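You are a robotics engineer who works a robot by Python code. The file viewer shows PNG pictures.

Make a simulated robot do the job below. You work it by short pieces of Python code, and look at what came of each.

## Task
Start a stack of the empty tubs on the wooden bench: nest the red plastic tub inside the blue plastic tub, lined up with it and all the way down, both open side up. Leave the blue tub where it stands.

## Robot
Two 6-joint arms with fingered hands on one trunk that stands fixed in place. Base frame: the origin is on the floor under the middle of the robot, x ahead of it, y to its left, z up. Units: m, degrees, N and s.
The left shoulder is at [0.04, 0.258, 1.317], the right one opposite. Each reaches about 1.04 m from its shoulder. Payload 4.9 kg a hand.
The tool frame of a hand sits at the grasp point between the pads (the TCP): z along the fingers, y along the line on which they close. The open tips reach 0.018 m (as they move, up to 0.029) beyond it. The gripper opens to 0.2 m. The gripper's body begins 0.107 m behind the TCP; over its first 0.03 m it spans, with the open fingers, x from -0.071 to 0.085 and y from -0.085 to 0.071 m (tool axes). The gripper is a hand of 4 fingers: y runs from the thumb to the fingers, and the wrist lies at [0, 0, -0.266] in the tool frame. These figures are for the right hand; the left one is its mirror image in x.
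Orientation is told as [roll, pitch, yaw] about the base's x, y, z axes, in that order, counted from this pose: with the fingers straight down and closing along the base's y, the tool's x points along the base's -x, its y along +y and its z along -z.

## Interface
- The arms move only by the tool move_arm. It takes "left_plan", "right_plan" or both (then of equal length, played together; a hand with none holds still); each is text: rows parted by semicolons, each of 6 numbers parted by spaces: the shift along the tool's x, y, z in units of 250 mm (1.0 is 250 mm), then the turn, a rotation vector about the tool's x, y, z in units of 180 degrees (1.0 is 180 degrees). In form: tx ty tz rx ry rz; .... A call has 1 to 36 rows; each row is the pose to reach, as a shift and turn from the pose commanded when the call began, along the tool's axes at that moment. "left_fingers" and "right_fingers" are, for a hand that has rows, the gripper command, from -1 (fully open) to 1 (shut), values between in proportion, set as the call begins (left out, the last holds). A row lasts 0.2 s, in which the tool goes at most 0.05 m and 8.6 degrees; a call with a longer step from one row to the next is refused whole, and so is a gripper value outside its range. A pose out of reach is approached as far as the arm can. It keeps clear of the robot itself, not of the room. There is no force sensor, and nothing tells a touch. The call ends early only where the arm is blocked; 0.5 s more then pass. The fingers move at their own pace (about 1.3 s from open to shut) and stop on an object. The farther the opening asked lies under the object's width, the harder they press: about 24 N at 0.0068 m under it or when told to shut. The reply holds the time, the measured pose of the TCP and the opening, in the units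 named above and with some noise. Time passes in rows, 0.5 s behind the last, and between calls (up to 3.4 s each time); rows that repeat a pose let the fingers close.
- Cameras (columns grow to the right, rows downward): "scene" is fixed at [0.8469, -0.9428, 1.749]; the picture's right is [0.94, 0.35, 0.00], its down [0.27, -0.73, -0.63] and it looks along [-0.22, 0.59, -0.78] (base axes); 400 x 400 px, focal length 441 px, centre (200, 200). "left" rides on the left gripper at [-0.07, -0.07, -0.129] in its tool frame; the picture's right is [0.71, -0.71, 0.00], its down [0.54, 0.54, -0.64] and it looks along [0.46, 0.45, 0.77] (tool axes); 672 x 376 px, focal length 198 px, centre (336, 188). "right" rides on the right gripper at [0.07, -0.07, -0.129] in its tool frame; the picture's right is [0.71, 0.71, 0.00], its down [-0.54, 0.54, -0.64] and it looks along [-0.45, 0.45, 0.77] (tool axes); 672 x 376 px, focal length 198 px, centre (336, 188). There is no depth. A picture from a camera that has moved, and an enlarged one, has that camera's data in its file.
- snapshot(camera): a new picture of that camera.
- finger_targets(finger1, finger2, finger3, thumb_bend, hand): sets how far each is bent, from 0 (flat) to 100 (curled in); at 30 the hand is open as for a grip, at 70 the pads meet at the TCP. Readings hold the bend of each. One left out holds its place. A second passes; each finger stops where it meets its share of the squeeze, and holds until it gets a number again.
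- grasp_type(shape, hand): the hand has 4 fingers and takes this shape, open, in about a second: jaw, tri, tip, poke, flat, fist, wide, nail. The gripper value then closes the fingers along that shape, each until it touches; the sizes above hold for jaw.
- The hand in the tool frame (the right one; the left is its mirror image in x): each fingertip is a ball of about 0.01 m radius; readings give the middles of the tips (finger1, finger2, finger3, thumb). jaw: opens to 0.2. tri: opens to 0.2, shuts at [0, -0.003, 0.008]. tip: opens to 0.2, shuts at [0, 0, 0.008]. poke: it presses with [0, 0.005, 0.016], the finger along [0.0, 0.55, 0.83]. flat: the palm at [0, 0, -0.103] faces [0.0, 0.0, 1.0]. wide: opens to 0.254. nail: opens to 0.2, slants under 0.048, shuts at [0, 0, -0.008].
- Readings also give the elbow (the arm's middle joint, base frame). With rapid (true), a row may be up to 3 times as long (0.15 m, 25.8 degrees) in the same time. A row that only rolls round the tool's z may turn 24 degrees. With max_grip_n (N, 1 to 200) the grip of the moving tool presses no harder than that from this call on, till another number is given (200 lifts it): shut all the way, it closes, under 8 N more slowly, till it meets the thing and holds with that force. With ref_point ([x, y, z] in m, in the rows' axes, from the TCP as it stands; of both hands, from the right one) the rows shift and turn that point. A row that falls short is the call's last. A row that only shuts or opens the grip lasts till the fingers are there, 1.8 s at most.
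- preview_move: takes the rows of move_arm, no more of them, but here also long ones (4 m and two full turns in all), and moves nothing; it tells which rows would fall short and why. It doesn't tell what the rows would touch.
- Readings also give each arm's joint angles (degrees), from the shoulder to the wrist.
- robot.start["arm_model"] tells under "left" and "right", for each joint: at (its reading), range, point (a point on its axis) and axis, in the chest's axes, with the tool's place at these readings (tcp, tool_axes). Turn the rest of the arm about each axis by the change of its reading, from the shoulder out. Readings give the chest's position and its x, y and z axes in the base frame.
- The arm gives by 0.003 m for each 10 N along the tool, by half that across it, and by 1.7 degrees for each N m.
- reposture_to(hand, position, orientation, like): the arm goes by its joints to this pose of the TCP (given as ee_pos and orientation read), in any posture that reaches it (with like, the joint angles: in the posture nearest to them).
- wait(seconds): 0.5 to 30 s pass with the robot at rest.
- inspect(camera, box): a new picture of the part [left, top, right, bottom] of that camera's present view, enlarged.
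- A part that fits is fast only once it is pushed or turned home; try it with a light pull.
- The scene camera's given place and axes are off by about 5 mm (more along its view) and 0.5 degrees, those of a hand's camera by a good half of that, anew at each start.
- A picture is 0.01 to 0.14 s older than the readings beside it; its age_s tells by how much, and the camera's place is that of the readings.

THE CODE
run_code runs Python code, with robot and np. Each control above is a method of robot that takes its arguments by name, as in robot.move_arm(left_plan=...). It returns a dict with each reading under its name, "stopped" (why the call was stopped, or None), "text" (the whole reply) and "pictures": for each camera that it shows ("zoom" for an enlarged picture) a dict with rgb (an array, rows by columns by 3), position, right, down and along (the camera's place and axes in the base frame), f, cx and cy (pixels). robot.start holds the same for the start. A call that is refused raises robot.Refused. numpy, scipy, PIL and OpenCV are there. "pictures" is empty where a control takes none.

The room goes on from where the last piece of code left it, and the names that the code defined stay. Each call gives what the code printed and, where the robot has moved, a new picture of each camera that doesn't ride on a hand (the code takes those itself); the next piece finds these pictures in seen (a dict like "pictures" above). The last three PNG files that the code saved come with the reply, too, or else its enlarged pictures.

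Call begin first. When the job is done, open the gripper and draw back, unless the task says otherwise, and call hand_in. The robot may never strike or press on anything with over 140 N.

Request:
begin()

```text
The code runs in /workdir/runs/start0.
clock: 0.0
left_ee_pos: [0.7332, -0.045, 1.1999]
left_orientation: [0.0, -0.1, -23.0]
left_gripper_width: 0.1998
left_shape: jaw
left_bend: [30.0, 30.0, 30.0, 30.0]
left_fingertips: [[-0.11, -0.0002, 0.0083], [0.0002, 0.1104, 0.0084], [0.1105, -0.0003, 0.0087], [0.0003, -0.1096, 0.0084]]
left_joint angles: [91.3, -23.5, 0.0, 19.3, 124.2, 143.2, -145.7]
left_elbow: [0.3808, 0.108, 1.3586]
right_ee_pos: [0.3518, -0.3995, 1.2892]
right_orientation: [0.0, 0.0, -23.0]
right_gripper_width: 0.2001
right_shape: jaw
right_bend: [30.0, 30.0, 30.0, 30.0]
right_fingertips: [[0.1097, 0.0002, 0.0077], [0.0002, 0.1088, 0.0076], [-0.1093, 0.0, 0.0082], [0.0003, -0.1097, 0.0082]]
right_joint angles: [22.4, 125.4, 0.0, 124.6, -84.6, 110.3, 104.9]
right_elbow: [-0.0121, -0.5622, 1.5277]
chest position: [-0.0, -0.0004, 1.3164]
chest axes: [[1.0, 0.0, 0.0], [0.0, 1.0, 0.0], [0.0, 0.0, 1.0]]
at 0 s; pictures: scene
```

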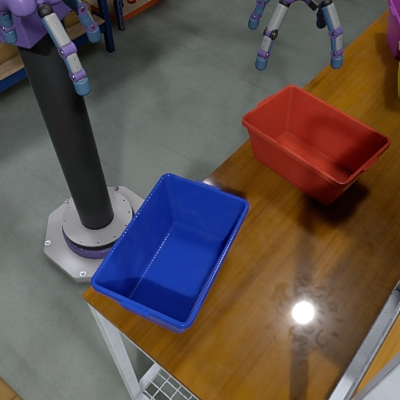

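```python
from PIL import Image
import json
print(robot.start.keys())
print(robot.start['arm_model'])
print({k:v for k,v in robot.start['pictures']['scene'].items() if k!='rgb'})
for c in ['left','right']:
    r=robot.snapshot(camera=c)
    p=r['pictures'][c]
    print({k:v for k,v in p.items() if k!='rgb'})
    Image.fromarray(p['rgb']).resize((1344,752),Image.LANCZOS).save(c+'.png')
r=robot.inspect(camera='scene',box=[0,0,400,400])
p=r['pictures']['zoom']
print(p['rgb'].shape,{k:v for k,v in p.items() if k!='rgb'})
Image.fromarray(p['rgb']).save('z.png')
```

```text
dict_keys(['stopped', 'text', 'clock', 'left_ee_pos', 'left_orientation', 'left_gripper_width', 'left_shape', 'left_bend', 'left_fingertips', 'left_joint angles', 'left_elbow', 'right_ee_pos', 'right_orientation', 'right_gripper_width', 'right_shape', 'right_bend', 'right_fingertips', 'right_joint angles', 'right_elbow', 'chest position', 'chest axes', 'pictures', 'arm_model'])
{'left': {'at': [91.3, -23.49, 0.0, 19.3, 124.21, 143.22, -145.67], 'range': [[-66.0, 170.0], [-23.0, 147.0], [0.0, 0.0], [2.0, 144.0], [-164.0, 164.0], [-164.0, 164.0], [-172.0, 172.0]], 'point': [[0.04, 0.1816, 0.0], [0.04, 0.2581, 0.0], [0.1427, 0.2135, 0.0023], [0.3814, 0.1094, 0.0405], [0.5013, 0.0572, 0.0544], [0.7333, -0.0446, 0.1491], [0.7333, -0.0446, 0.0941]], 'axis': [[0.0, -1.0, 0.0], [-0.0227, 0.0, 0.9997], [0.0, 0.0, 0.0], [-0.3985, -0.9171, -0.009], [-0.8579, 0.3762, -0.3501], [-0.4674, 0.729, 0.5001], [0.0006, 0.0006, 1.0]], 'slides': [False, False, False, False, False, False, False], 'tcp': [0.7332, -0.0447, -0.1166], 'tool_axes': [[-0.9207, 0.3904, 0.0004], [0.3904, 0.9207, -0.0008], [-0.0006, -0.0006, -1.0]]}, 'right': {'at': [22.45, 125.39, 0.0, 124.63, -84.58, 110.3, 104.92], 'range': [[-66.0, 170.0], [-23.0, 147.0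], [0.0, 0.0], [2.0, 144.0], [-164.0, 164.0], [-164.0, 164.0], [-172.0, 172.0]], 'point': [[0.04, -0.1817, 0.0], [0.04, -0.2581, 0.0], [0.0153, -0.3494, 0.0599], [-0.0122, -0.5623, 0.2122], [0.1118, -0.5253, 0.235], [0.3516, -0.4, 0.2377], [0.3516, -0.4, 0.1827]], 'axis': [[0.0, -1.0, 0.0], [-0.9242, 0.0, -0.3819], [0.0, 0.0, 0.0], [-0.3113, 0.5791, 0.7535], [0.8861, 0.4633, 0.01], [0.1218, 0.8574, -0.5001], [0.0, 0.0001, -1.0]], 'slides': [False, False, False, False, False, False, False], 'tcp': [0.3516, -0.4, -0.028], 'tool_axes': [[-0.9205, 0.3908, 0.0], [0.3908, 0.9205, 0.0001], [0.0, 0.0001, -1.0]]}}
{'position': array([ 0.8469, -0.9428,  1.749 ]), 'right': array([0.9371, 0.3489, 0.    ]), 'down': array([ 0.2721, -0.7309, -0.6259]), 'along': array([-0.2184,  0.5865, -0.7799]), 'f': 441.3, 'cx': 200.0, 'cy': 200.0, 'age_s': 0.074}
{'position': array([ 0.7709, -0.1373,  1.3305]), 'right': array([-0.926 , -0.3776,  0.0026]), 'down': array([-0.2872,  0.7089,  0.6442]), 'along': array([-0.2449,  0.5958, -0.7649]), 'f': 197.5, 'cx': 336.0, 'cy': 188.0, 'age_s': 0.022}
{'position': array([ 0.26  , -0.4365,  1.4176]), 'right': array([-0.3746,  0.9272,  0.    ]), 'down': array([0.709 , 0.2864, 0.6444]), 'along': array([ 0.5975,  0.2414, -0.7647]), 'f': 197.5, 'cx': 336.0, 'cy': 188.0, 'age_s': 0.055}
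(400, 400, 3) {'position': array([ 0.8469, -0.9428,  1.749 ]), 'right': array([0.9371, 0.3489, 0.    ]), 'down': array([ 0.2721, -0.7309, -0.6259]), 'along': array([-0.2184,  0.5865, -0.7799]), 'f': 441.3, 'cx': 200.0, 'cy': 200.0, 'age_s': 0.074}
at 0 s; pictures: left.png, right.png, z.png
```

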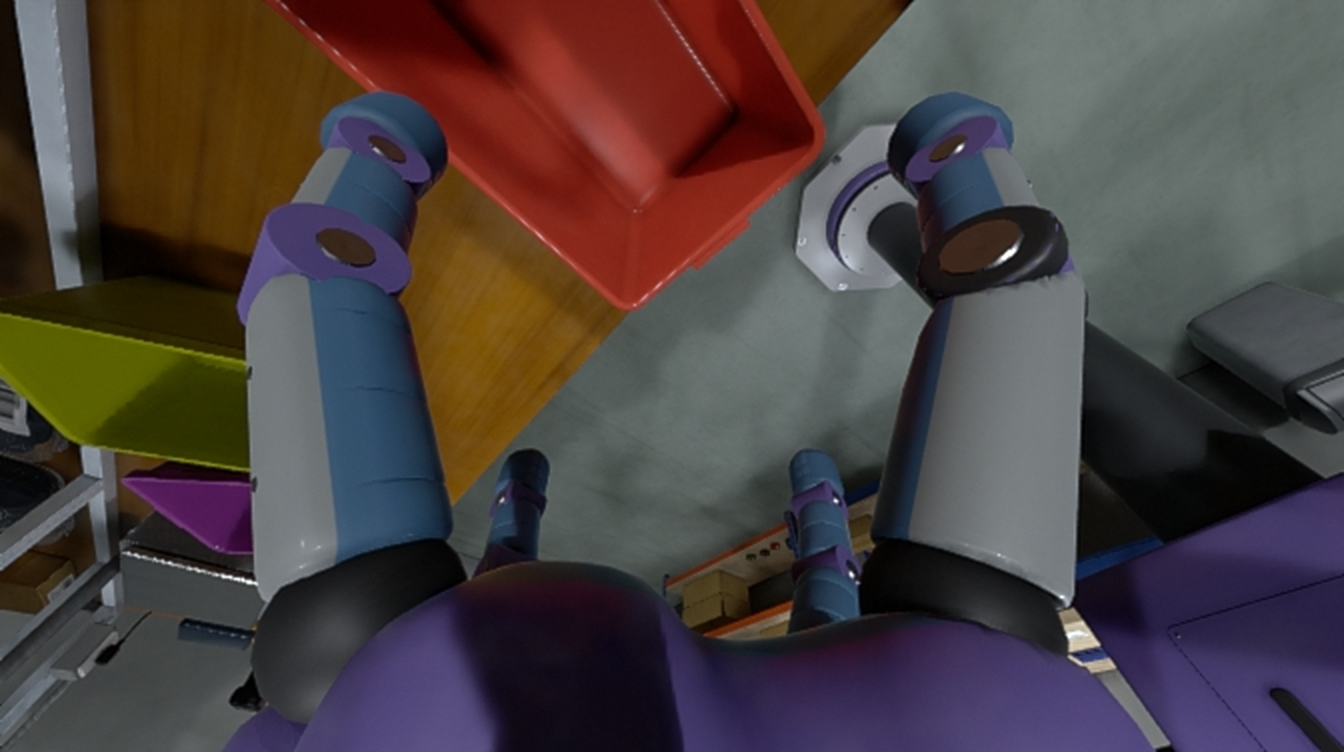

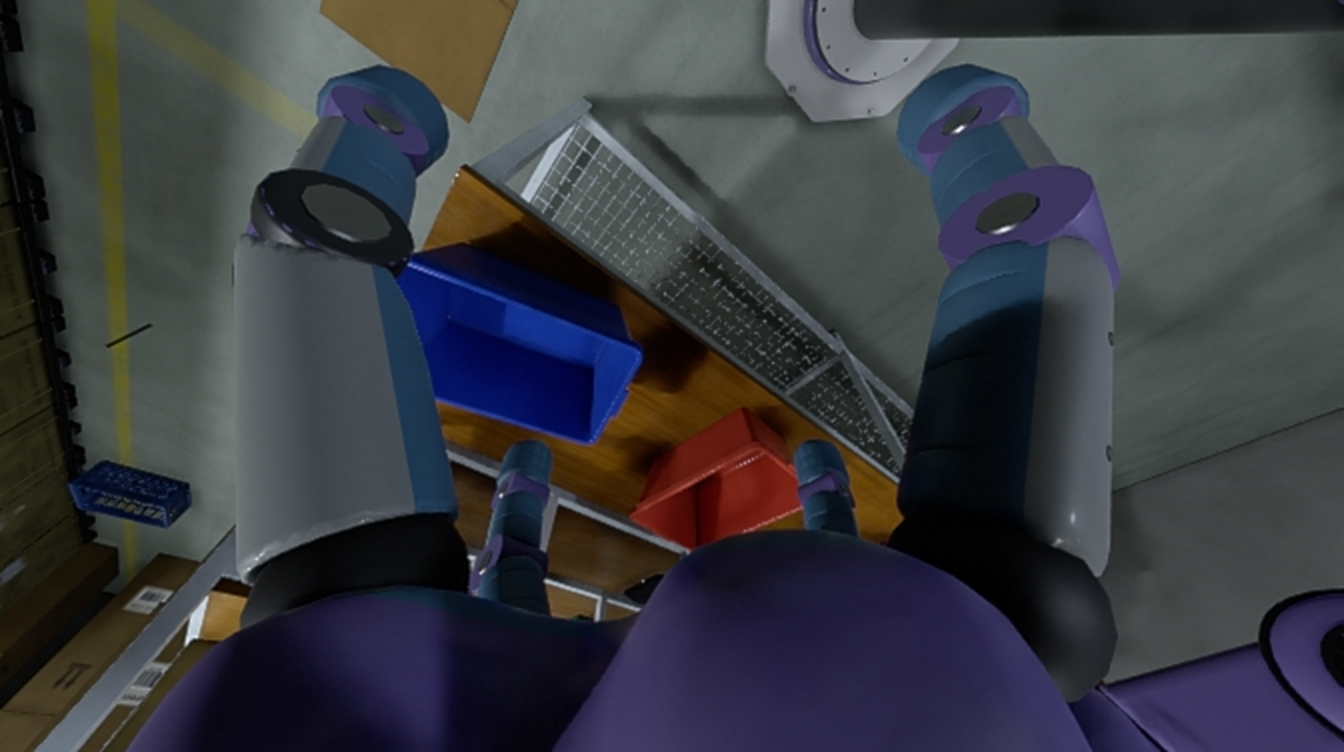

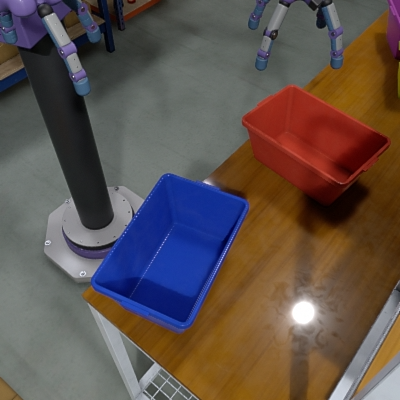

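```python
pics={}
def zoom(cam,box,name,size=900):
    r=robot.inspect(camera=cam,box=box)
    p=r['pictures']['zoom']
    im=Image.fromarray(p['rgb'])
    s=size/im.size[0]
    im=im.resize((size,int(round(im.size[1]*s))),Image.LANCZOS)
    im.save(name+'.png')
    q=dict(p); q['f']=p['f']*s; q['cx']=p['cx']*s; q['cy']=p['cy']*s; q['rgb']=np.array(im)
    pics[name]=q
    print(name,p['rgb'].shape,{k:v for k,v in q.items() if k!='rgb'})
    return q
zoom('scene',[230,60,400,230],'red0')
zoom('scene',[80,160,260,340],'blue0')
for c in ['left','right']:
    pics[c+'0']=robot.snapshot(camera=c)['pictures'][c]
```

```text
red0 (400, 400, 3) {'position': array([ 0.8469, -0.9428,  1.749 ]), 'right': array([0.9371, 0.3489, 0.    ]), 'down': array([ 0.2721, -0.7309, -0.6259]), 'along': array([-0.2184,  0.5865, -0.7799]), 'f': 2336.625, 'cx': -158.85, 'cy': 741.15, 'age_s': 0.074}
blue0 (400, 400, 3) {'position': array([ 0.8469, -0.9428,  1.749 ]), 'right': array([0.9371, 0.3489, 0.    ]), 'down': array([ 0.2721, -0.7309, -0.6259]), 'along': array([-0.2184,  0.5865, -0.7799]), 'f': 2206.7999999999997, 'cx': 600.0749999999999, 'cy': 200.025, 'age_s': 0.074}
at 0 s; pictures: red0.png, blue0.png
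```

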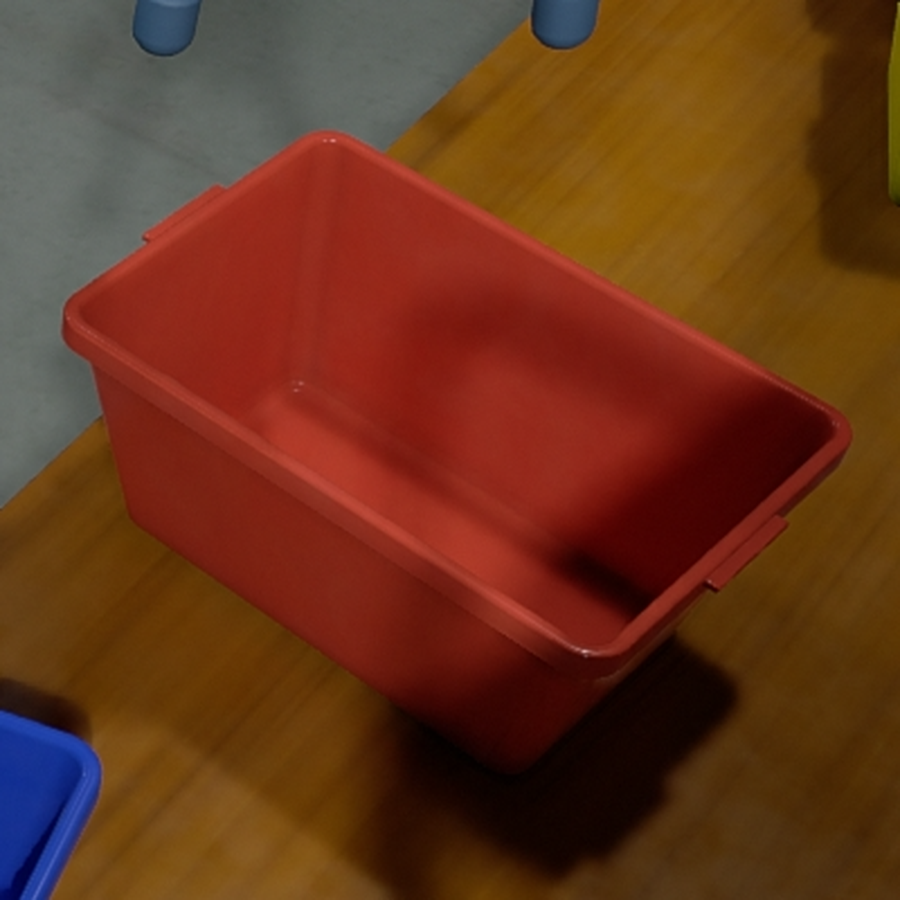

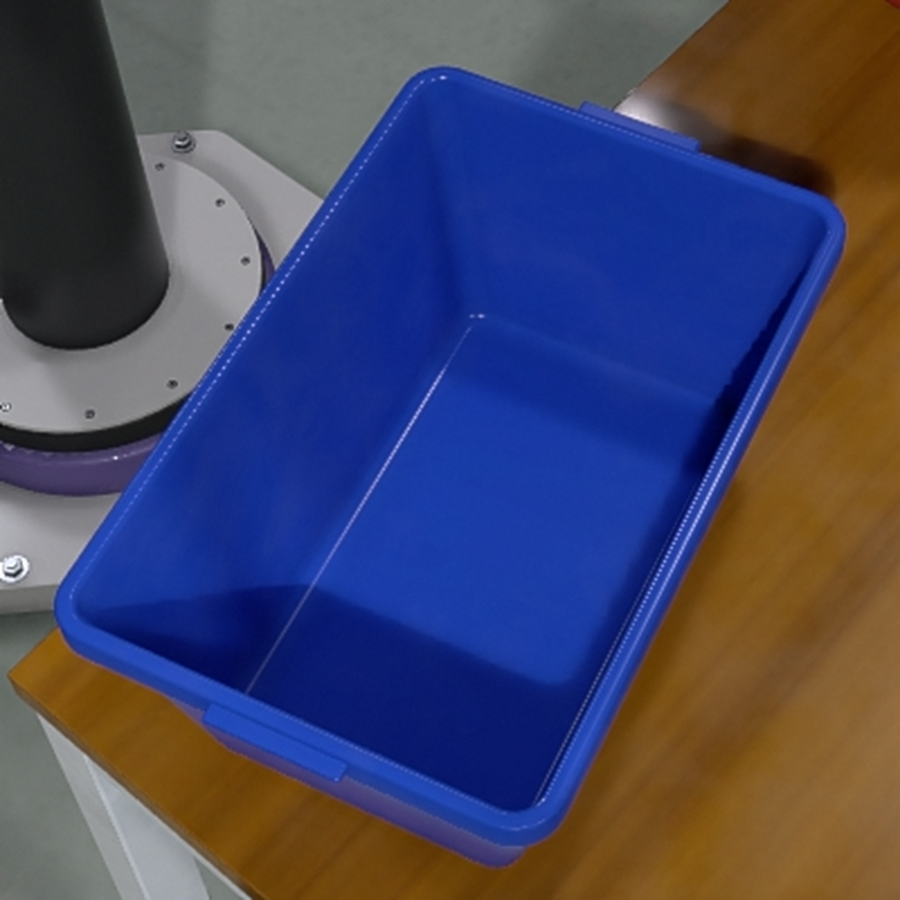

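```python
def ray(p,u,v):
    d=np.array(p['along'])+np.array(p['right'])*(u-p['cx'])/p['f']+np.array(p['down'])*(v-p['cy'])/p['f']
    return np.array(p['position']),d/np.linalg.norm(d)
def tri(*obs):
    A=np.zeros((3,3));b=np.zeros(3);rs=[]
    for p,u,v in obs:
        o,d=ray(p,u,v);M=np.eye(3)-np.outer(d,d);A+=M;b+=M@o;rs.append((o,M))
    X=np.linalg.solve(A,b)
    return X.round(4),[round(float(np.linalg.norm(M@(X-o))),4) for o,M in rs]
def onz(p,u,v,z):
    o,d=ray(p,u,v);return o+d*(z-o[2])/d[2]
def proj(p,X):
    d=np.array(X)-p['position']
    a=d@p['along']
    return np.array([p['cx']+p['f']*(d@p['right'])/a,p['cy']+p['f']*(d@p['down'])/a])
L=pics['left0'];R=pics['right0']
print(tri((L,628/2,305/2),(pics['red0'],326,135)))
print(tri((L,820/2,135/2),(pics['red0'],68,315)))
print('inner bottom',tri((L,637/2,210/2),(pics['red0'],297,386)))
print('blue',tri((R,640/2,352/2),(pics['blue0'],437,71)))
print('blue',tri((R,594/2,441/2),(pics['blue0'],838,210)))
print('table corner',tri((R,464/2,166/2),(pics['blue0'],8,675)))
for z in [0.95,0.97,1.0]:
    print(z)
    for n,pts in [('red0',[(326,135),(68,315),(595,655),(848,428)]),('blue0',[(437,71),(838,210),(535,828),(60,610)])]:
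        P=np.array([onz(pics[n],u,v,z) for u,v in pts]);print(n,P[:,:2].round(3).tolist(),np.linalg.norm(P-np.roll(P,1,0),axis=1).round(3))
```

```text
(array([0.7398, 0.0307, 1.0405]), [0.0014, 0.0014])
(array([ 0.6594, -0.1314,  1.0308]), [0.0034, 0.0034])
inner bottom (array([ 0.753 , -0.0021,  0.9078]), [0.0007, 0.0007])
blue (array([ 0.5498, -0.3596,  1.0241]), [0.0046, 0.0046])
blue (array([ 0.7379, -0.37  ,  1.0213]), [0.0037, 0.0037])
table corner (array([ 0.4598, -0.6271,  0.8884]), [0.0002, 0.0002])
0.95
red0 [[0.725, 0.155], [0.634, -0.038], [0.925, -0.176], [1.018, 0.016]] [0.325 0.213 0.322 0.213]
blue0 [[0.521, -0.294], [0.728, -0.309], [0.706, -0.636], [0.493, -0.617]] [0.324 0.208 0.327 0.214]
0.97
red0 [[0.728, 0.128], [0.64, -0.061], [0.923, -0.196], [1.014, -0.008]] [0.317 0.208 0.314 0.208]
blue0 [[0.529, -0.31], [0.731, -0.325], [0.71, -0.643], [0.502, -0.625]] [0.316 0.203 0.319 0.209]
1.0
red0 [[0.732, 0.086], [0.648, -0.095], [0.92, -0.224], [1.007, -0.044]] [0.304 0.2   0.302 0.2  ]
blue0 [[0.541, -0.335], [0.736, -0.349], [0.715, -0.655], [0.515, -0.637]] [0.304 0.195 0.307 0.201]
at 0 s; pictures: none, as the robot has not moved
```

```python
from scipy.spatial.transform import Rotation as Rot, Slerp
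R0=np.diag([-1.,1,-1])
def Rm(rpy): return Rot.from_euler('xyz',rpy,degrees=True).as_matrix()@R0
def rpy_of(R): return Rot.from_matrix(R@R0.T).as_euler('xyz',degrees=True)
state={'r':robot.start}
cmd={h:(np.array(robot.start[h+'_ee_pos']),Rm(robot.start[h+'_orientation'])) for h in ['left','right']}
def meas(h):
    r=state['r'];return np.array(r[h+'_ee_pos']),Rm(r[h+'_orientation'])
def rows_to(h,ways,step=0.03,ang=6,ease=True):
    p0,Rr=cmd[h];rows=[];pa,Ra=p0,Rr
    for pb,Rb in ways:
        pb=np.array(pb,float)
        rv=Rot.from_matrix(Ra.T@Rb).as_rotvec()
        n=max(1,int(np.ceil(max(np.linalg.norm(pb-pa)/step,np.degrees(np.linalg.norm(rv))/ang))))
        for i in range(1,n+1):
            t=i/n
            p=pa+(pb-pa)*t;Rt=Ra@Rot.from_rotvec(rv*t).as_matrix()
            rows.append(np.r_[Rr.T@(p-p0)/0.25,Rot.from_matrix(Rr.T@Rt).as_rotvec()/np.pi])
        pa,Ra=pb,Rb
    return rows
def txt(rows): return '; '.join(' '.join('%.5f'%x for x in r) for r in rows)
def show(h,r=None):
    r=r or state['r']
    print(h,'t',r['clock'],'pos',r[h+'_ee_pos'],'ori',r[h+'_orientation'],'w',r[h+'_gripper_width'],'bend',r[h+'_bend'],'q',r[h+'_joint angles'],'stopped',r['stopped'])
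def prev(h,ways,step=0.05,ang=8):
    r=robot.preview_move(**{h+'_plan':txt(rows_to(h,ways,step,ang))});print(r['text']);return r
def go(h,ways,step=0.03,ang=6,fingers=None,hold=0,**kw):
    rows=rows_to(h,ways,step,ang);rows+= [rows[-1]]*hold
    assert len(rows)<=36,len(rows)
    a={h+'_plan':txt(rows)}
    if fingers is not None:a[h+'_fingers']=fingers
    r=robot.move_arm(**a,**kw);state['r']=r
    cmd[h]=(np.array(ways[-1][0],float),ways[-1][1])
    pm,Rr=meas(h)
    err=np.linalg.norm(pm-cmd[h][0])
    show(h)
    if r['stopped'] or err>0.004: print('ERR',err,r['text'])
    return r
def snap(c,name,scale=2):
    p=robot.snapshot(camera=c)['pictures'][c]
    im=Image.fromarray(p['rgb']);im=im.resize((im.size[0]*scale,im.size[1]*scale),Image.LANCZOS);im.save(name+'.png')
    q=dict(p);q['f']=p['f']*scale;q['cx']=p['cx']*scale;q['cy']=p['cy']*scale;q['rgb']=np.array(im);pics[name]=q
    return q
prev('left',[([0.68,0.02,1.27],Rm([0,0,-23])),([0.48,0.36,1.29],Rm([0,0,10]))])
prev('right',[([0.55,-0.55,1.27],Rm([0,0,-23])),([0.72,-0.15,1.25],Rm([0,0,-25]))])
```

```text
left hand would fall short: row 1, 2, 3, 4, 5, 6, 7, 8, 9, 10, 11 (row 1: joint 2, 5 at its end (1 is at the shoulder); short by 0.013 m and 0.0 degrees; no clear posture reaches the last pose from here; it does with the tool turned by [-15.0, -3.0, 0.0] degrees about the base axes)
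left fingertips at the last pose, as now bent (base frame): [[0.588, 0.379, 1.283], [0.461, 0.469, 1.283], [0.372, 0.341, 1.283], [0.499, 0.252, 1.283]]
right hand would fall short: row 7, 8, 9, 10, 11, 12, 13, 14 (row 7: joint 2 at its end (1 is at the shoulder); short by 0.049 m and 0.0 degrees; no clear posture reaches the last pose from here)
right fingertips at the last pose, as now bent (base frame): [[0.621, -0.104, 1.242], [0.766, -0.052, 1.242], [0.818, -0.197, 1.242], [0.673, -0.25, 1.242]]
at 0 s; pictures: scene
```

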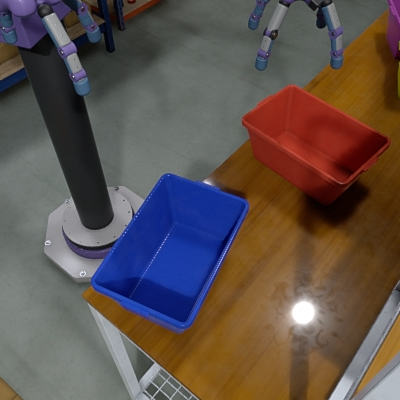

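```python
from scipy.optimize import least_squares
AM=robot.start['arm_model'];CH=np.array([0,-0.0004,1.3164])
def fk(h,q,pts=False):
    m=AM[h];Rr=np.eye(3);t=np.zeros(3);P=[]
    for i in range(7):
        a=np.array(m['axis'][i]);p=np.array(m['point'][i])
        P.append(Rr@p+t+CH)
        if np.linalg.norm(a)<0.5: continue
        Ri=Rot.from_rotvec(a/np.linalg.norm(a)*np.radians(q[i]-m['at'][i])).as_matrix()
        t=t+Rr@(p-Ri@p);Rr=Rr@Ri
    T=np.array(m['tool_axes']).T
    u,_,vt=np.linalg.svd(T);T=u@vt
    out=(Rr@np.array(m['tcp'])+t+CH,Rr@T)
    return out+(np.array(P),) if pts else out
IDX=[0,1,3,4,5,6]
def ik(h,p,Rt,q0):
    rg=np.array(AM[h]['range'])[IDX]
    def f(x):
        q=np.zeros(7);q[IDX]=x;pp,RR=fk(h,q)
        return np.r_[pp-p,0.3*Rot.from_matrix(RR@Rt.T).as_rotvec()]
    x0=np.clip(np.array(q0)[IDX],rg[:,0]+.01,rg[:,1]-.01)
    s=least_squares(f,x0,bounds=(rg[:,0],rg[:,1]),max_nfev=60)
    q=np.zeros(7);q[IDX]=s.x
    return q,np.linalg.norm(s.fun)
rng=np.random.default_rng(0)
def allik(h,p,Rt,n=25):
    rg=np.array(AM[h]['range']);S=[];best=9
    for k in range(n):
        q,e=ik(h,np.array(p),Rt,rng.uniform(rg[:,0],rg[:,1]));best=min(best,e)
        if e<1e-3 and not any(np.abs(q-s).max()<3 for s in S):S.append(q)
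    return S,best
import time;t0=time.time()
for name,h,p,o in [('Lpark','left',[0.48,0.36,1.29],[0,0,10]),('Lpark2','left',[0.35,0.4,1.29],[0,0,23]),('Rblue','right',[0.635,-0.512,1.04],[0,0,-94]),('Rblue','right',[0.635,-0.512,1.22],[0,0,-94]),('Rred','right',[0.79,-0.09,1.02],[0,0,-25]),('Rred','right',[0.827,-0.104,1.02],[0,-15,-25]),('Rredup','right',[0.827,-0.104,1.2],[0,-15,-25])]:
    S,b=allik(h,p,Rm(o),15);print(name,p,o,round(b,4))
    for s in S:print('   ',s.round(0),'elbow',fk(h,s,True)[2][3].round(2))
print(time.time()-t0)
```

```text
Lpark [0.48, 0.36, 1.29] [0, 0, 10] 0.0383
Lpark2 [0.35, 0.4, 1.29] [0, 0, 23] 0.0
    [ 23. 125.   0. 125. -85. 111. -75.] elbow [-0.01  0.56  1.53]
Rblue [0.635, -0.512, 1.04] [0, 0, -94] 0.0128
Rblue [0.635, -0.512, 1.22] [0, 0, -94] 0.0491
Rred [0.79, -0.09, 1.02] [0, 0, -25] 0.0
    [  76.  -13.    0.   22.   39. -122.  -11.] elbow [ 0.4  -0.18  1.26]
    [ 76. -13.   0.  22. 135. 122.  85.] elbow [ 0.4  -0.18  1.26]
Rred [0.827, -0.104, 1.02] [0, -15, -25] 0.0
    [  66.  -15.    0.   39.   23. -115.  -16.] elbow [ 0.38 -0.16  1.2 ]
    [ 66. -15.   0.  39. 127. 115.  88.] elbow [ 0.38 -0.16  1.2 ]
Rredup [0.827, -0.104, 1.2] [0, -15, -25] 0.0
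    [  85.  -15.    0.   31.   36. -130.   -7.] elbow [ 0.4  -0.16  1.31]
    [ 85. -15.   0.  31. 122. 130.  78.] elbow [ 0.4  -0.16  1.31]
8.67173981666565
at 0 s; pictures: none, as the robot has not moved
```

```python
def wristc(h,q3):
    q=np.array([q3[0],q3[1],0,q3[2],0,0,0.]);m=AM[h];Rr=np.eye(3);t=np.zeros(3)
    for i in [0,1,3]:
        a=np.array(m['axis'][i]);p=np.array(m['point'][i])
        Ri=Rot.from_rotvec(a/np.linalg.norm(a)*np.radians(q[i]-m['at'][i])).as_matrix()
        t=t+Rr@(p-Ri@p);Rr=Rr@Ri
    a5=np.array(m['axis'][4]);
    return Rr@np.array(m['point'][5])+t+CH, Rr@a5
def margin(p,d,branch=0,h='right'):
    W=np.array(p)-0.266*d
    x0=[60,15,60] if branch==0 else [-50,140,60]
    lo,hi=([-66,-23,2],[170,90,144]) if branch==0 else ([-66,90,2],[170,147,144])
    s=least_squares(lambda x:wristc(h,x)[0]-W,x0,bounds=(lo,hi),max_nfev=30)
    if np.linalg.norm(s.fun)>0.002:return np.nan,s.x
    a5=wristc(h,s.x)[1]
    return 118-np.degrees(np.arccos(a5@d)),s.x
def dvec(az,t):
    az,t=np.radians([az,t]);return np.array([np.sin(t)*np.cos(az),np.sin(t)*np.sin(az),-np.cos(t)])
azs=[-150,-120,-94,-70,-45,-25,-4,20,45,65,86,120]
for name,p in [('blue low',[0.635,-0.512,1.04]),('blue hi',[0.635,-0.512,1.19]),('red low',[0.827,-0.104,1.02]),('red hi',[0.8,-0.15,1.19])]:
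    for br in ([0,1] if 'blue' in name else [0]):
        print(name,br,azs)
        for t in [0,10,20,30,40,50]:
            print('%3d'%t,' '.join('%5.0f'%margin(p,dvec(a,t),br)[0] for a in azs))
```

```text
blue low 0 [-150, -120, -94, -70, -45, -25, -4, 20, 45, 65, 86, 120]
  0    -5    -5    -5    -5    -5    -5    -5    -5    -5    -5    -5    -5
 10   -10    -8    -6    -4    -1     1     3     3     2    -0    -3    -7
 20   -11    -9    -5    -1     4    10    15    17    12     6    -1    -8
 30   -11    -8    -3     3    10    20    31    35    25    13     1    -8
 40    -7    -6     2     9    17    31    52    61    39    19     2   nan
 50   nan    -4     7    16    26    42   nan   nan    52    23     2   nan
blue low 1 [-150, -120, -94, -70, -45, -25, -4, 20, 45, 65, 86, 120]
  0   nan   nan   nan   nan   nan   nan   nan   nan   nan   nan   nan   nan
 10   nan   nan   nan   nan   nan    76    76    74    69    64    59   nan
 20   nan   nan   nan   nan   nan    86    86    83    74    64    53   nan
 30   nan   nan   nan   nan   nan    89    92    90    77    62    46   nan
 40   nan   nan   nan   nan   nan    85    91    93    79    58    36   nan
 50   nan   nan   nan   nan   nan    77   nan   nan    78    52   nan   nan
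blue hi 0 [-150, -120, -94, -70, -45, -25, -4, 20, 45, 65, 86, 120]
  0   -18   -18   -18   -18   -18   -18   -18   -18   -18   -18   -18   -18
 10   -21   -19   -18   -16   -15   -13   -12   -11   -12   -14   -16   -19
 20   -21   -19   -16   -14   -10    -6    -2    -1    -4    -9   -14   -19
 30   -19   -17   -13   -10    -5     2    12    16     8    -2   -12   -17
 40   -16   -14    -7    -3     1    13    33    41    23     6    -9   nan
 50   nan   -11    -1     5     9    26   nan   nan    40    13    -8   nan
blue hi 1 [-150, -120, -94, -70, -45, -25, -4, 20, 45, 65, 86, 120]
  0   nan   nan   nan   nan   nan   nan   nan   nan   nan   nan   nan   nan
 10   nan   nan   nan   nan   nan   nan    60    58    54    49   nan   nan
 20   nan   nan   nan   nan   nan    71    71    67    59    50    39   nan
 30   nan   nan   nan   nan   nan    77    77    74    63    50    34   nan
 40   nan   nan   nan   nan   nan    78    76    74    66    49    27   nan
 50   nan   nan   nan   nan   nan    73   nan   nan    68    46    20   nan
red low 0 [-150, -120, -94, -70, -45, -25, -4, 20, 45, 65, 86, 120]
  0   nan   nan   nan   nan   nan   nan   nan   nan   nan   nan   nan   nan
 10   nan   nan   nan   nan   nan    26    25    24    26   nan   nan   nan
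 20   nan   nan   nan   nan    26    25    25    25    24    25   nan   nan
 30   nan   nan   nan   nan    28    30    31    30    27    26   nan   nan
 40   nan   nan   nan   nan   nan   nan    40    38    33    29   nan   nan
 50   nan   nan   nan   nan   nan   nan    51    47    41    34   nan   nan
red hi 0 [-150, -120, -94, -70, -45, -25, -4, 20, 45, 65, 86, 120]
  0   nan   nan   nan   nan   nan   nan   nan   nan   nan   nan   nan   nan
 10   nan   nan   nan    11     6     5     5     5     5     6    11   nan
 20   nan   nan   nan     9     7     7     7     6     6     6     8   nan
 30   nan   nan   nan     9    10    12    12    11    10     8     9   nan
 40   nan   nan   nan    11   nan    20    20    18    16    13    10   nan
 50   nan   nan   nan   nan   nan   nan    30    26    24    19    13   nan
at 0 s; pictures: none, as the robot has not moved
```

```python
pL=cmd['left'][0].copy()
for i,yaw in enumerate([60,130,190]):
    go('left',[(pL,Rm([0,0,yaw]))],ang=12,hold=1)
    snap('left','L%d'%(i+1))
```

```text
left t 1.9 pos [0.7323, -0.0439, 1.2008] ori [0.0, 0.2, 60.2] w 0.1998 bend [30.0, 30.0, 30.0, 30.0] q [90.6, -23.5, 0.0, 20.6, 123.0, 144.6, -63.6] stopped None
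left t 3.6 pos [0.7329, -0.0444, 1.2009] ori [0.1, -0.2, 130.4] w 0.1999 bend [30.0, 30.0, 30.0, 30.0] q [92.3, -23.4, 0.0, 17.5, 125.7, 141.8, 8.9] stopped None
left t 5.1 pos [0.7339, -0.0461, 1.1997] ori [0.1, 0.1, -169.6] w 0.1999 bend [30.0, 30.0, 30.0, 30.0] q [92.1, -23.5, 0.0, 17.9, 125.6, 141.7, 68.9] stopped None
at 5 s; pictures: scene, L1.png, L2.png, L3.png
```

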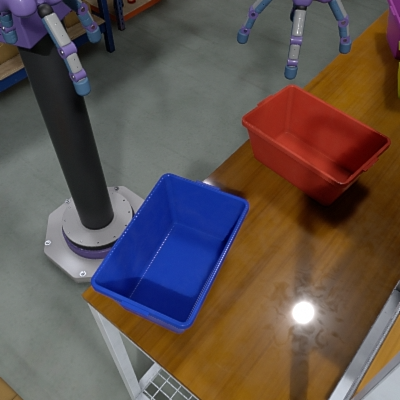

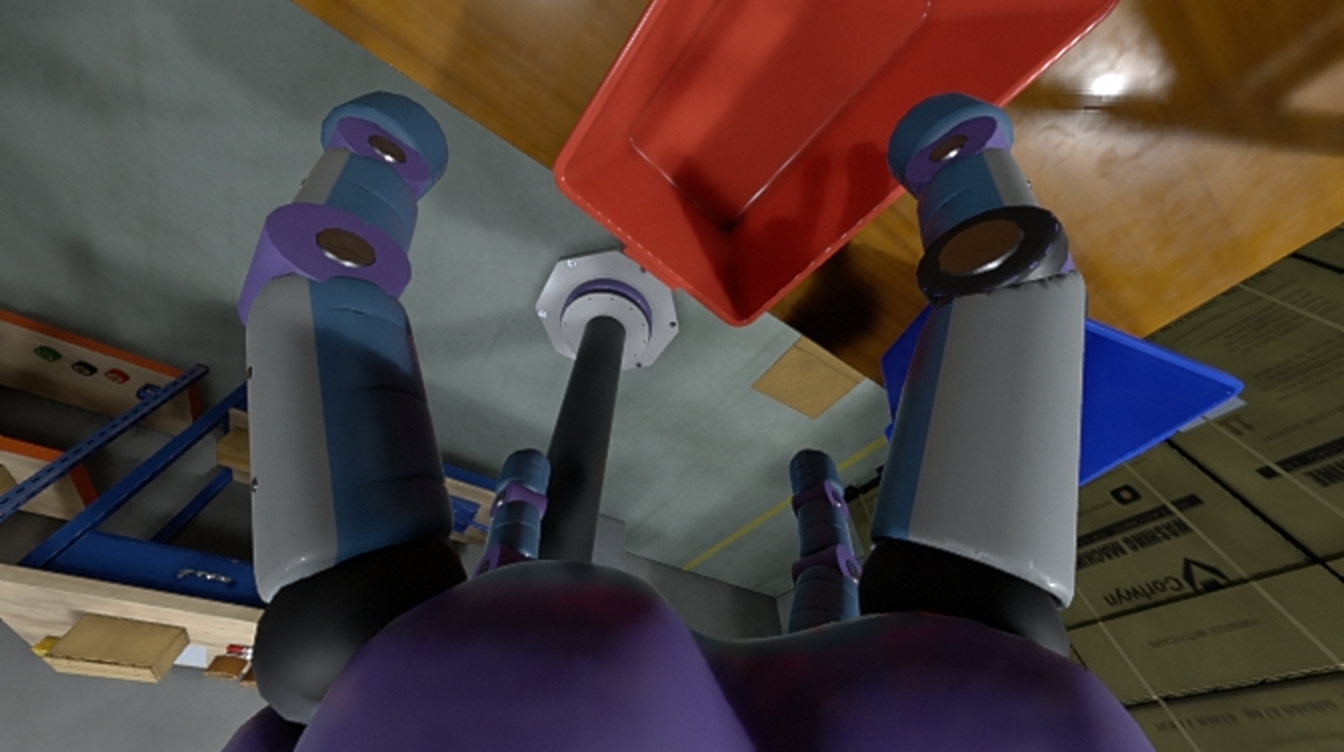

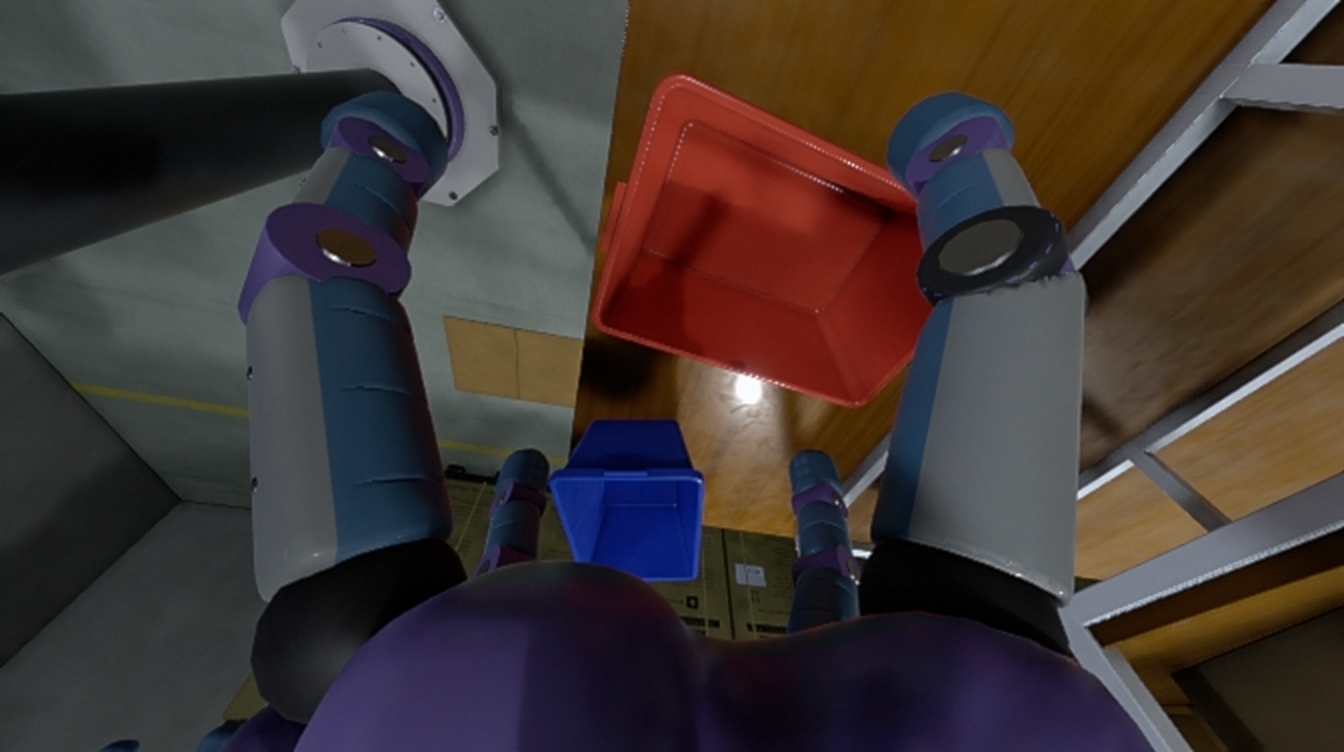

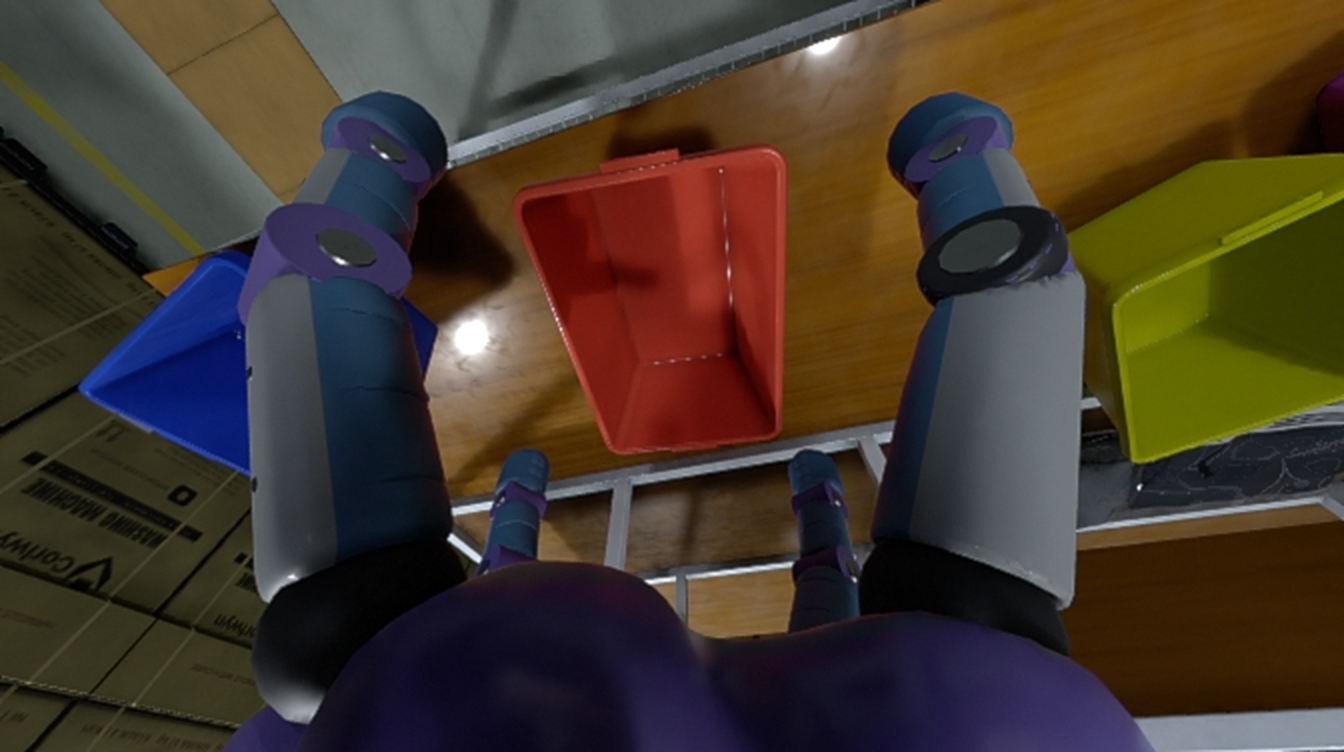

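```python
pv=prev('right',[([0.51,-0.57,1.24],Rm([0,0,-23]))])
if 'fall short' not in pv['text']:
    go('right',[([0.51,-0.57,1.24],Rm([0,0,-23]))],hold=2)
snap('right','R1')
zoom('scene',[225,0,365,100],'hand')
```

```text
every row is in reach
right fingertips at the last pose, as now bent (base frame): [[0.409, -0.528, 1.232], [0.552, -0.47, 1.232], [0.61, -0.613, 1.232], [0.467, -0.672, 1.232]]
right t 7.6 pos [0.5075, -0.571, 1.24] ori [0.0, 0.0, -23.0] w 0.2001 bend [30.0, 30.0, 30.0, 30.0] q [-9.4, 130.1, 0.0, 89.7, -79.3, 96.8, 83.3] stopped None
hand (400, 400, 3) {'position': array([ 0.8469, -0.9428,  1.749 ]), 'right': array([0.9371, 0.3489, 0.    ]), 'down': array([ 0.2721, -0.7309, -0.6259]), 'along': array([-0.2184,  0.5865, -0.7799]), 'f': 2837.25, 'cx': -160.65, 'cy': 1285.6499999999999, 'age_s': 0.084}
at 8 s; pictures: scene, R1.png, hand.png
```

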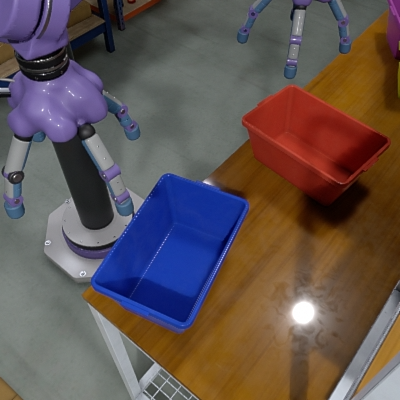

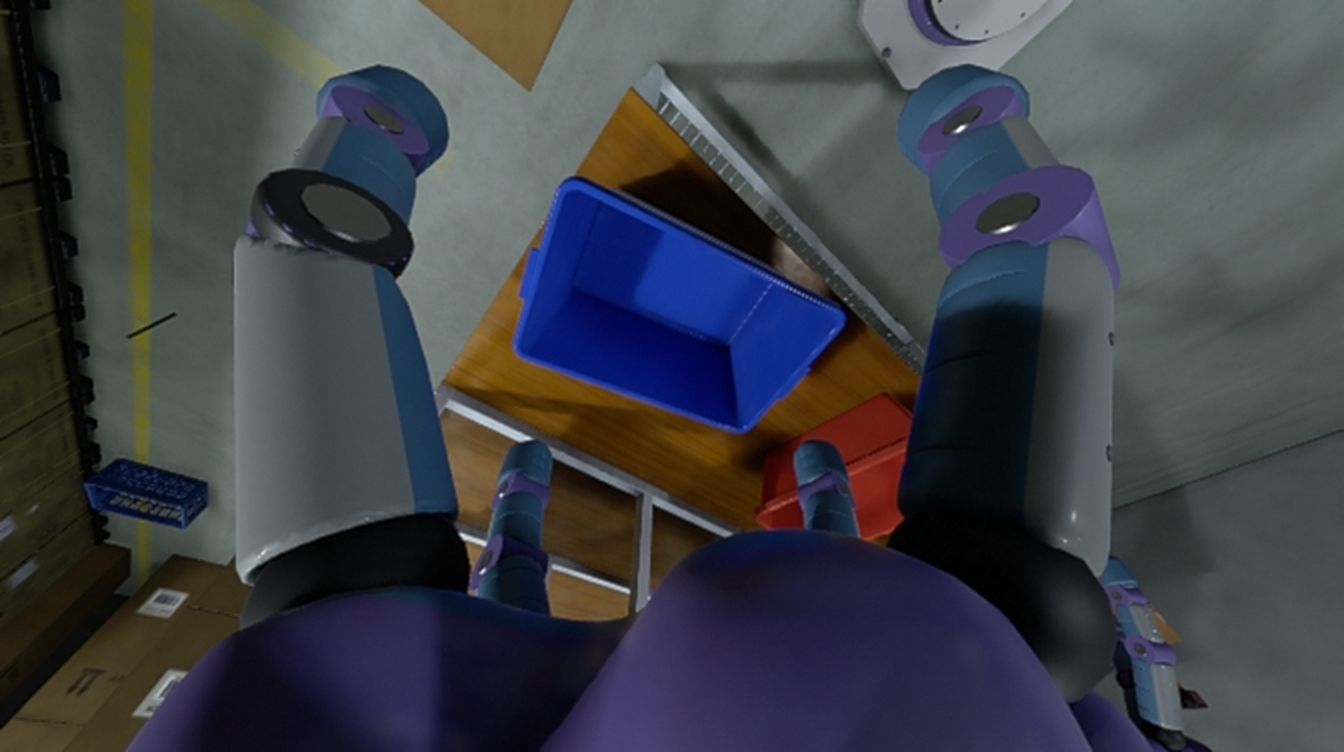

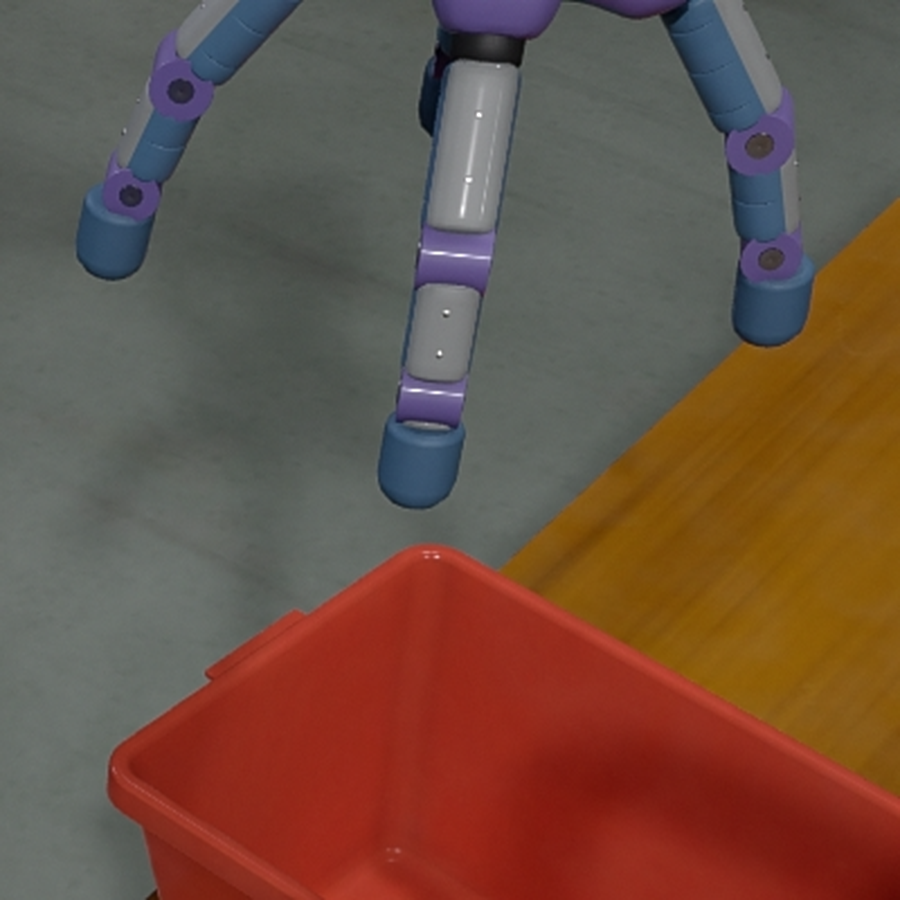

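```python
import cv2
zoom('right',[240,70,440,230],'Rz1',1000)
zoom('left',[230,60,420,240],'Lz3',950)
def mask(p,col):
    im=cv2.GaussianBlur(p['rgb'],(3,3),0).astype(float)+1
    r,g,b=im[...,0],im[...,1],im[...,2]
    if col=='red': m=(r>2.3*g)&(r>2.0*b)&(g<b*1.7+4)&(r>40)
    else: m=(b>1.9*g)&(b>2.2*r)&(b>35)
    m=cv2.morphologyEx(m.astype(np.uint8),cv2.MORPH_CLOSE,np.ones((7,7),np.uint8))
    m=cv2.morphologyEx(m,cv2.MORPH_OPEN,np.ones((3,3),np.uint8))
    cs,_=cv2.findContours(m,cv2.RETR_EXTERNAL,cv2.CHAIN_APPROX_NONE)
    c=max(cs,key=cv2.contourArea)[:,0,:].astype(float)+0.5
    H,W=m.shape
    c=c[(c[:,0]>3)&(c[:,0]<W-3)&(c[:,1]>3)&(c[:,1]<H-3)]
    return c[::max(1,len(c)//150)]
def rrect(L,W,rc,z,n=5):
    P=[]
    for k,(sx,sy) in enumerate([(1,1),(-1,1),(-1,-1),(1,-1)]):
        for a in np.linspace(0,np.pi/2,n)+k*np.pi/2:
            P.append([sx*(L/2-rc)+rc*np.cos(a),sy*(W/2-rc)+rc*np.sin(a),z])
    return np.array(P)
def projN(p,X):
    d=X-p['position'];a=d@p['along']
    return np.c_[p['cx']+p['f']*(d@p['right'])/a,p['cy']+p['f']*(d@p['down'])/a]
def parts(s):
    L,W,rc,H,hs,Lb,Wb,lip,tl,tw,tz=s
    rim=np.r_[rrect(L-0.004,W-0.004,rc-0.002,0),rrect(L,W,rc,-0.002),rrect(L,W,rc,-hs)]
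    body=np.r_[rrect(L-2*lip,W-2*lip,max(rc-lip,.003),-0.002),rrect(Lb,Wb,0.01,-H+0.003),rrect(Lb-0.006,Wb-0.006,0.007,-H)]
    tab=np.array([[sx*(L/2+tl),sy*tw/2,-tz+dz] for sx in(1,-1) for sy in (1,-1) for dz in (0,-0.003)])
    return [rim,body,tab]
def sdist(poly,pts):
    h=cv2.convexHull(poly.astype(np.float32),returnPoints=False)[:,0];A=poly[h];B=np.roll(A,-1,0)
    e=B-A;n=np.c_[e[:,1],-e[:,0]];n/=np.linalg.norm(n,axis=1)[:,None]+1e-12
    if ((A.mean(0)-A)*n).sum()>0:n=-n
    return (((pts[:,None,:]-A[None])*n[None]).sum(2)).max(1)
def corr(p,c):
    B=np.c_[p['right'],p['down'],p['along']];q=dict(p)
    q['position']=np.array(p['position'])+B@c[:3];B2=B@Rot.from_rotvec(c[3:]).as_matrix()
    q['right'],q['down'],q['along']=B2.T;return q
def Tz(pose):
    return np.array(pose[:3]),Rot.from_euler('z',pose[3],degrees=True).as_matrix()
def tubres(p,pts,t,Rr,s):
    return np.min([sdist(projN(p,P@Rr.T+t),pts) for P in parts(s)],axis=0)
obs=[('red0','scene','red'),('blue0','scene','blue'),('left0','left','red'),('L1','left','red'),('L2','left','red'),('L2','left','blue'),('Lz3','left','red'),('Rz1','right','blue'),('right0','right','blue'),('right0','right','red')]
C={(n,col):mask(pics[n],col) for n,_,col in obs}
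s0=np.array([0.295,0.195,0.015,0.14,0.014,0.23,0.135,0.008,0.01,0.06,0.004])
def unpack(x):
    return {'red':[x[0],x[1],x[6],x[2]],'blue':[x[3],x[4],x[6],x[5]]},x[7:18],{'scene':x[18:24],'left':x[24:30],'right':x[30:36]}
def res(x):
    po,s,cc=unpack(x);out=[]
    for n,cam,col in obs:
        p=corr(pics[n],cc[cam]);t,Rr=Tz(po[col])
        out.append(tubres(p,C[n,col],t,Rr,s)/p['f']*np.linalg.norm(t-p['position'])/0.001*0.5)
    out.append(cc['scene']/np.array([.005,.005,.008,.008,.008,.008]))
    for c in['left','right']:out.append(cc[c]/np.array([.003,.003,.003,.005,.005,.005]))
    out.append((s-s0)/np.array([.05,.05,.005,.05,.005,.05,.05,.003,.005,.02,.003]))
    return np.concatenate(out)
x0=np.r_[0.827,-0.104,-25,0.635,-0.512,-94,1.03,s0,np.zeros(18)]
sc=np.ones(36)*0.001;sc[[2,5]]=0.3
sol=least_squares(res,x0,loss='soft_l1',f_scale=1,x_scale=sc,max_nfev=30)
sol=least_squares(res,sol.x,loss='cauchy',f_scale=0.7,x_scale=sc,max_nfev=30)
po,S,cc=unpack(sol.x);print({k:np.round(v,4) for k,v in po.items()},S.round(4),{k:v.round(4) for k,v in cc.items()})
def overlay(p,items,pts=None):
    im=p['rgb'].copy()
    for t,Rr,s in items:
        for P in parts(s):
            q=projN(p,P@Rr.T+t);h=cv2.convexHull(q.astype(np.float32))
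            cv2.polylines(im,[np.round((h-0.5)*16).astype(np.int32)],True,(0,255,0),1,cv2.LINE_AA,4)
    if pts is not None:
        for u,v in pts:cv2.circle(im,(int(u),int(v)),1,(255,255,0),-1)
    return im
ims=[]
for n,cam,col in [obs[0],obs[1],obs[6],obs[7]]:
    im=overlay(corr(pics[n],cc[cam]),[Tz(po[col])+(S,)],C[n,col]);ims.append(np.array(Image.fromarray(im).resize((750,750))))
Image.fromarray(np.vstack([np.hstack(ims[:2]),np.hstack(ims[2:])])).save('fit.png')
```

```text
Rz1 (376, 672, 3) {'position': array([ 0.415 , -0.6069,  1.3695]), 'right': array([-3.763e-01,  9.265e-01,  4.000e-04]), 'down': array([0.7089, 0.2876, 0.6439]), 'along': array([ 0.5965,  0.2427, -0.765 ]), 'f': 690.4761904761905, 'cx': 486.0119047619048, 'cy': 412.6488095238096, 'age_s': 0.032}
Lz3 (376, 672, 3) {'position': array([0.6528, 0.0107, 1.33  ]), 'right': array([ 0.574 ,  0.8188, -0.    ]), 'down': array([ 0.6268, -0.4394,  0.6435]), 'along': array([ 0.5269, -0.3694, -0.7654]), 'f': 583.1473214285714, 'cx': 507.51488095238096, 'cy': 378.0208333333333, 'age_s': 0.032}
{'red': array([  0.8224,  -0.1096,   1.04  , -27.8827]), 'blue': array([  0.6178,  -0.4871,   1.04  , -96.9369])} [0.2902 0.1942 0.0164 0.1252 0.0079 0.226  0.1285 0.0089 0.0063 0.0514
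 0.0029] {'scene': array([-0.0322, -0.0283,  0.0497, -0.0053,  0.0318,  0.0419]), 'left': array([ 0.0059,  0.0054, -0.0021,  0.0049, -0.0317,  0.0389]), 'right': array([ 0.0587, -0.0064,  0.0009, -0.0255, -0.0645,  0.0228])}
at 8 s; pictures: Rz1.png, Lz3.png, fit.png
```

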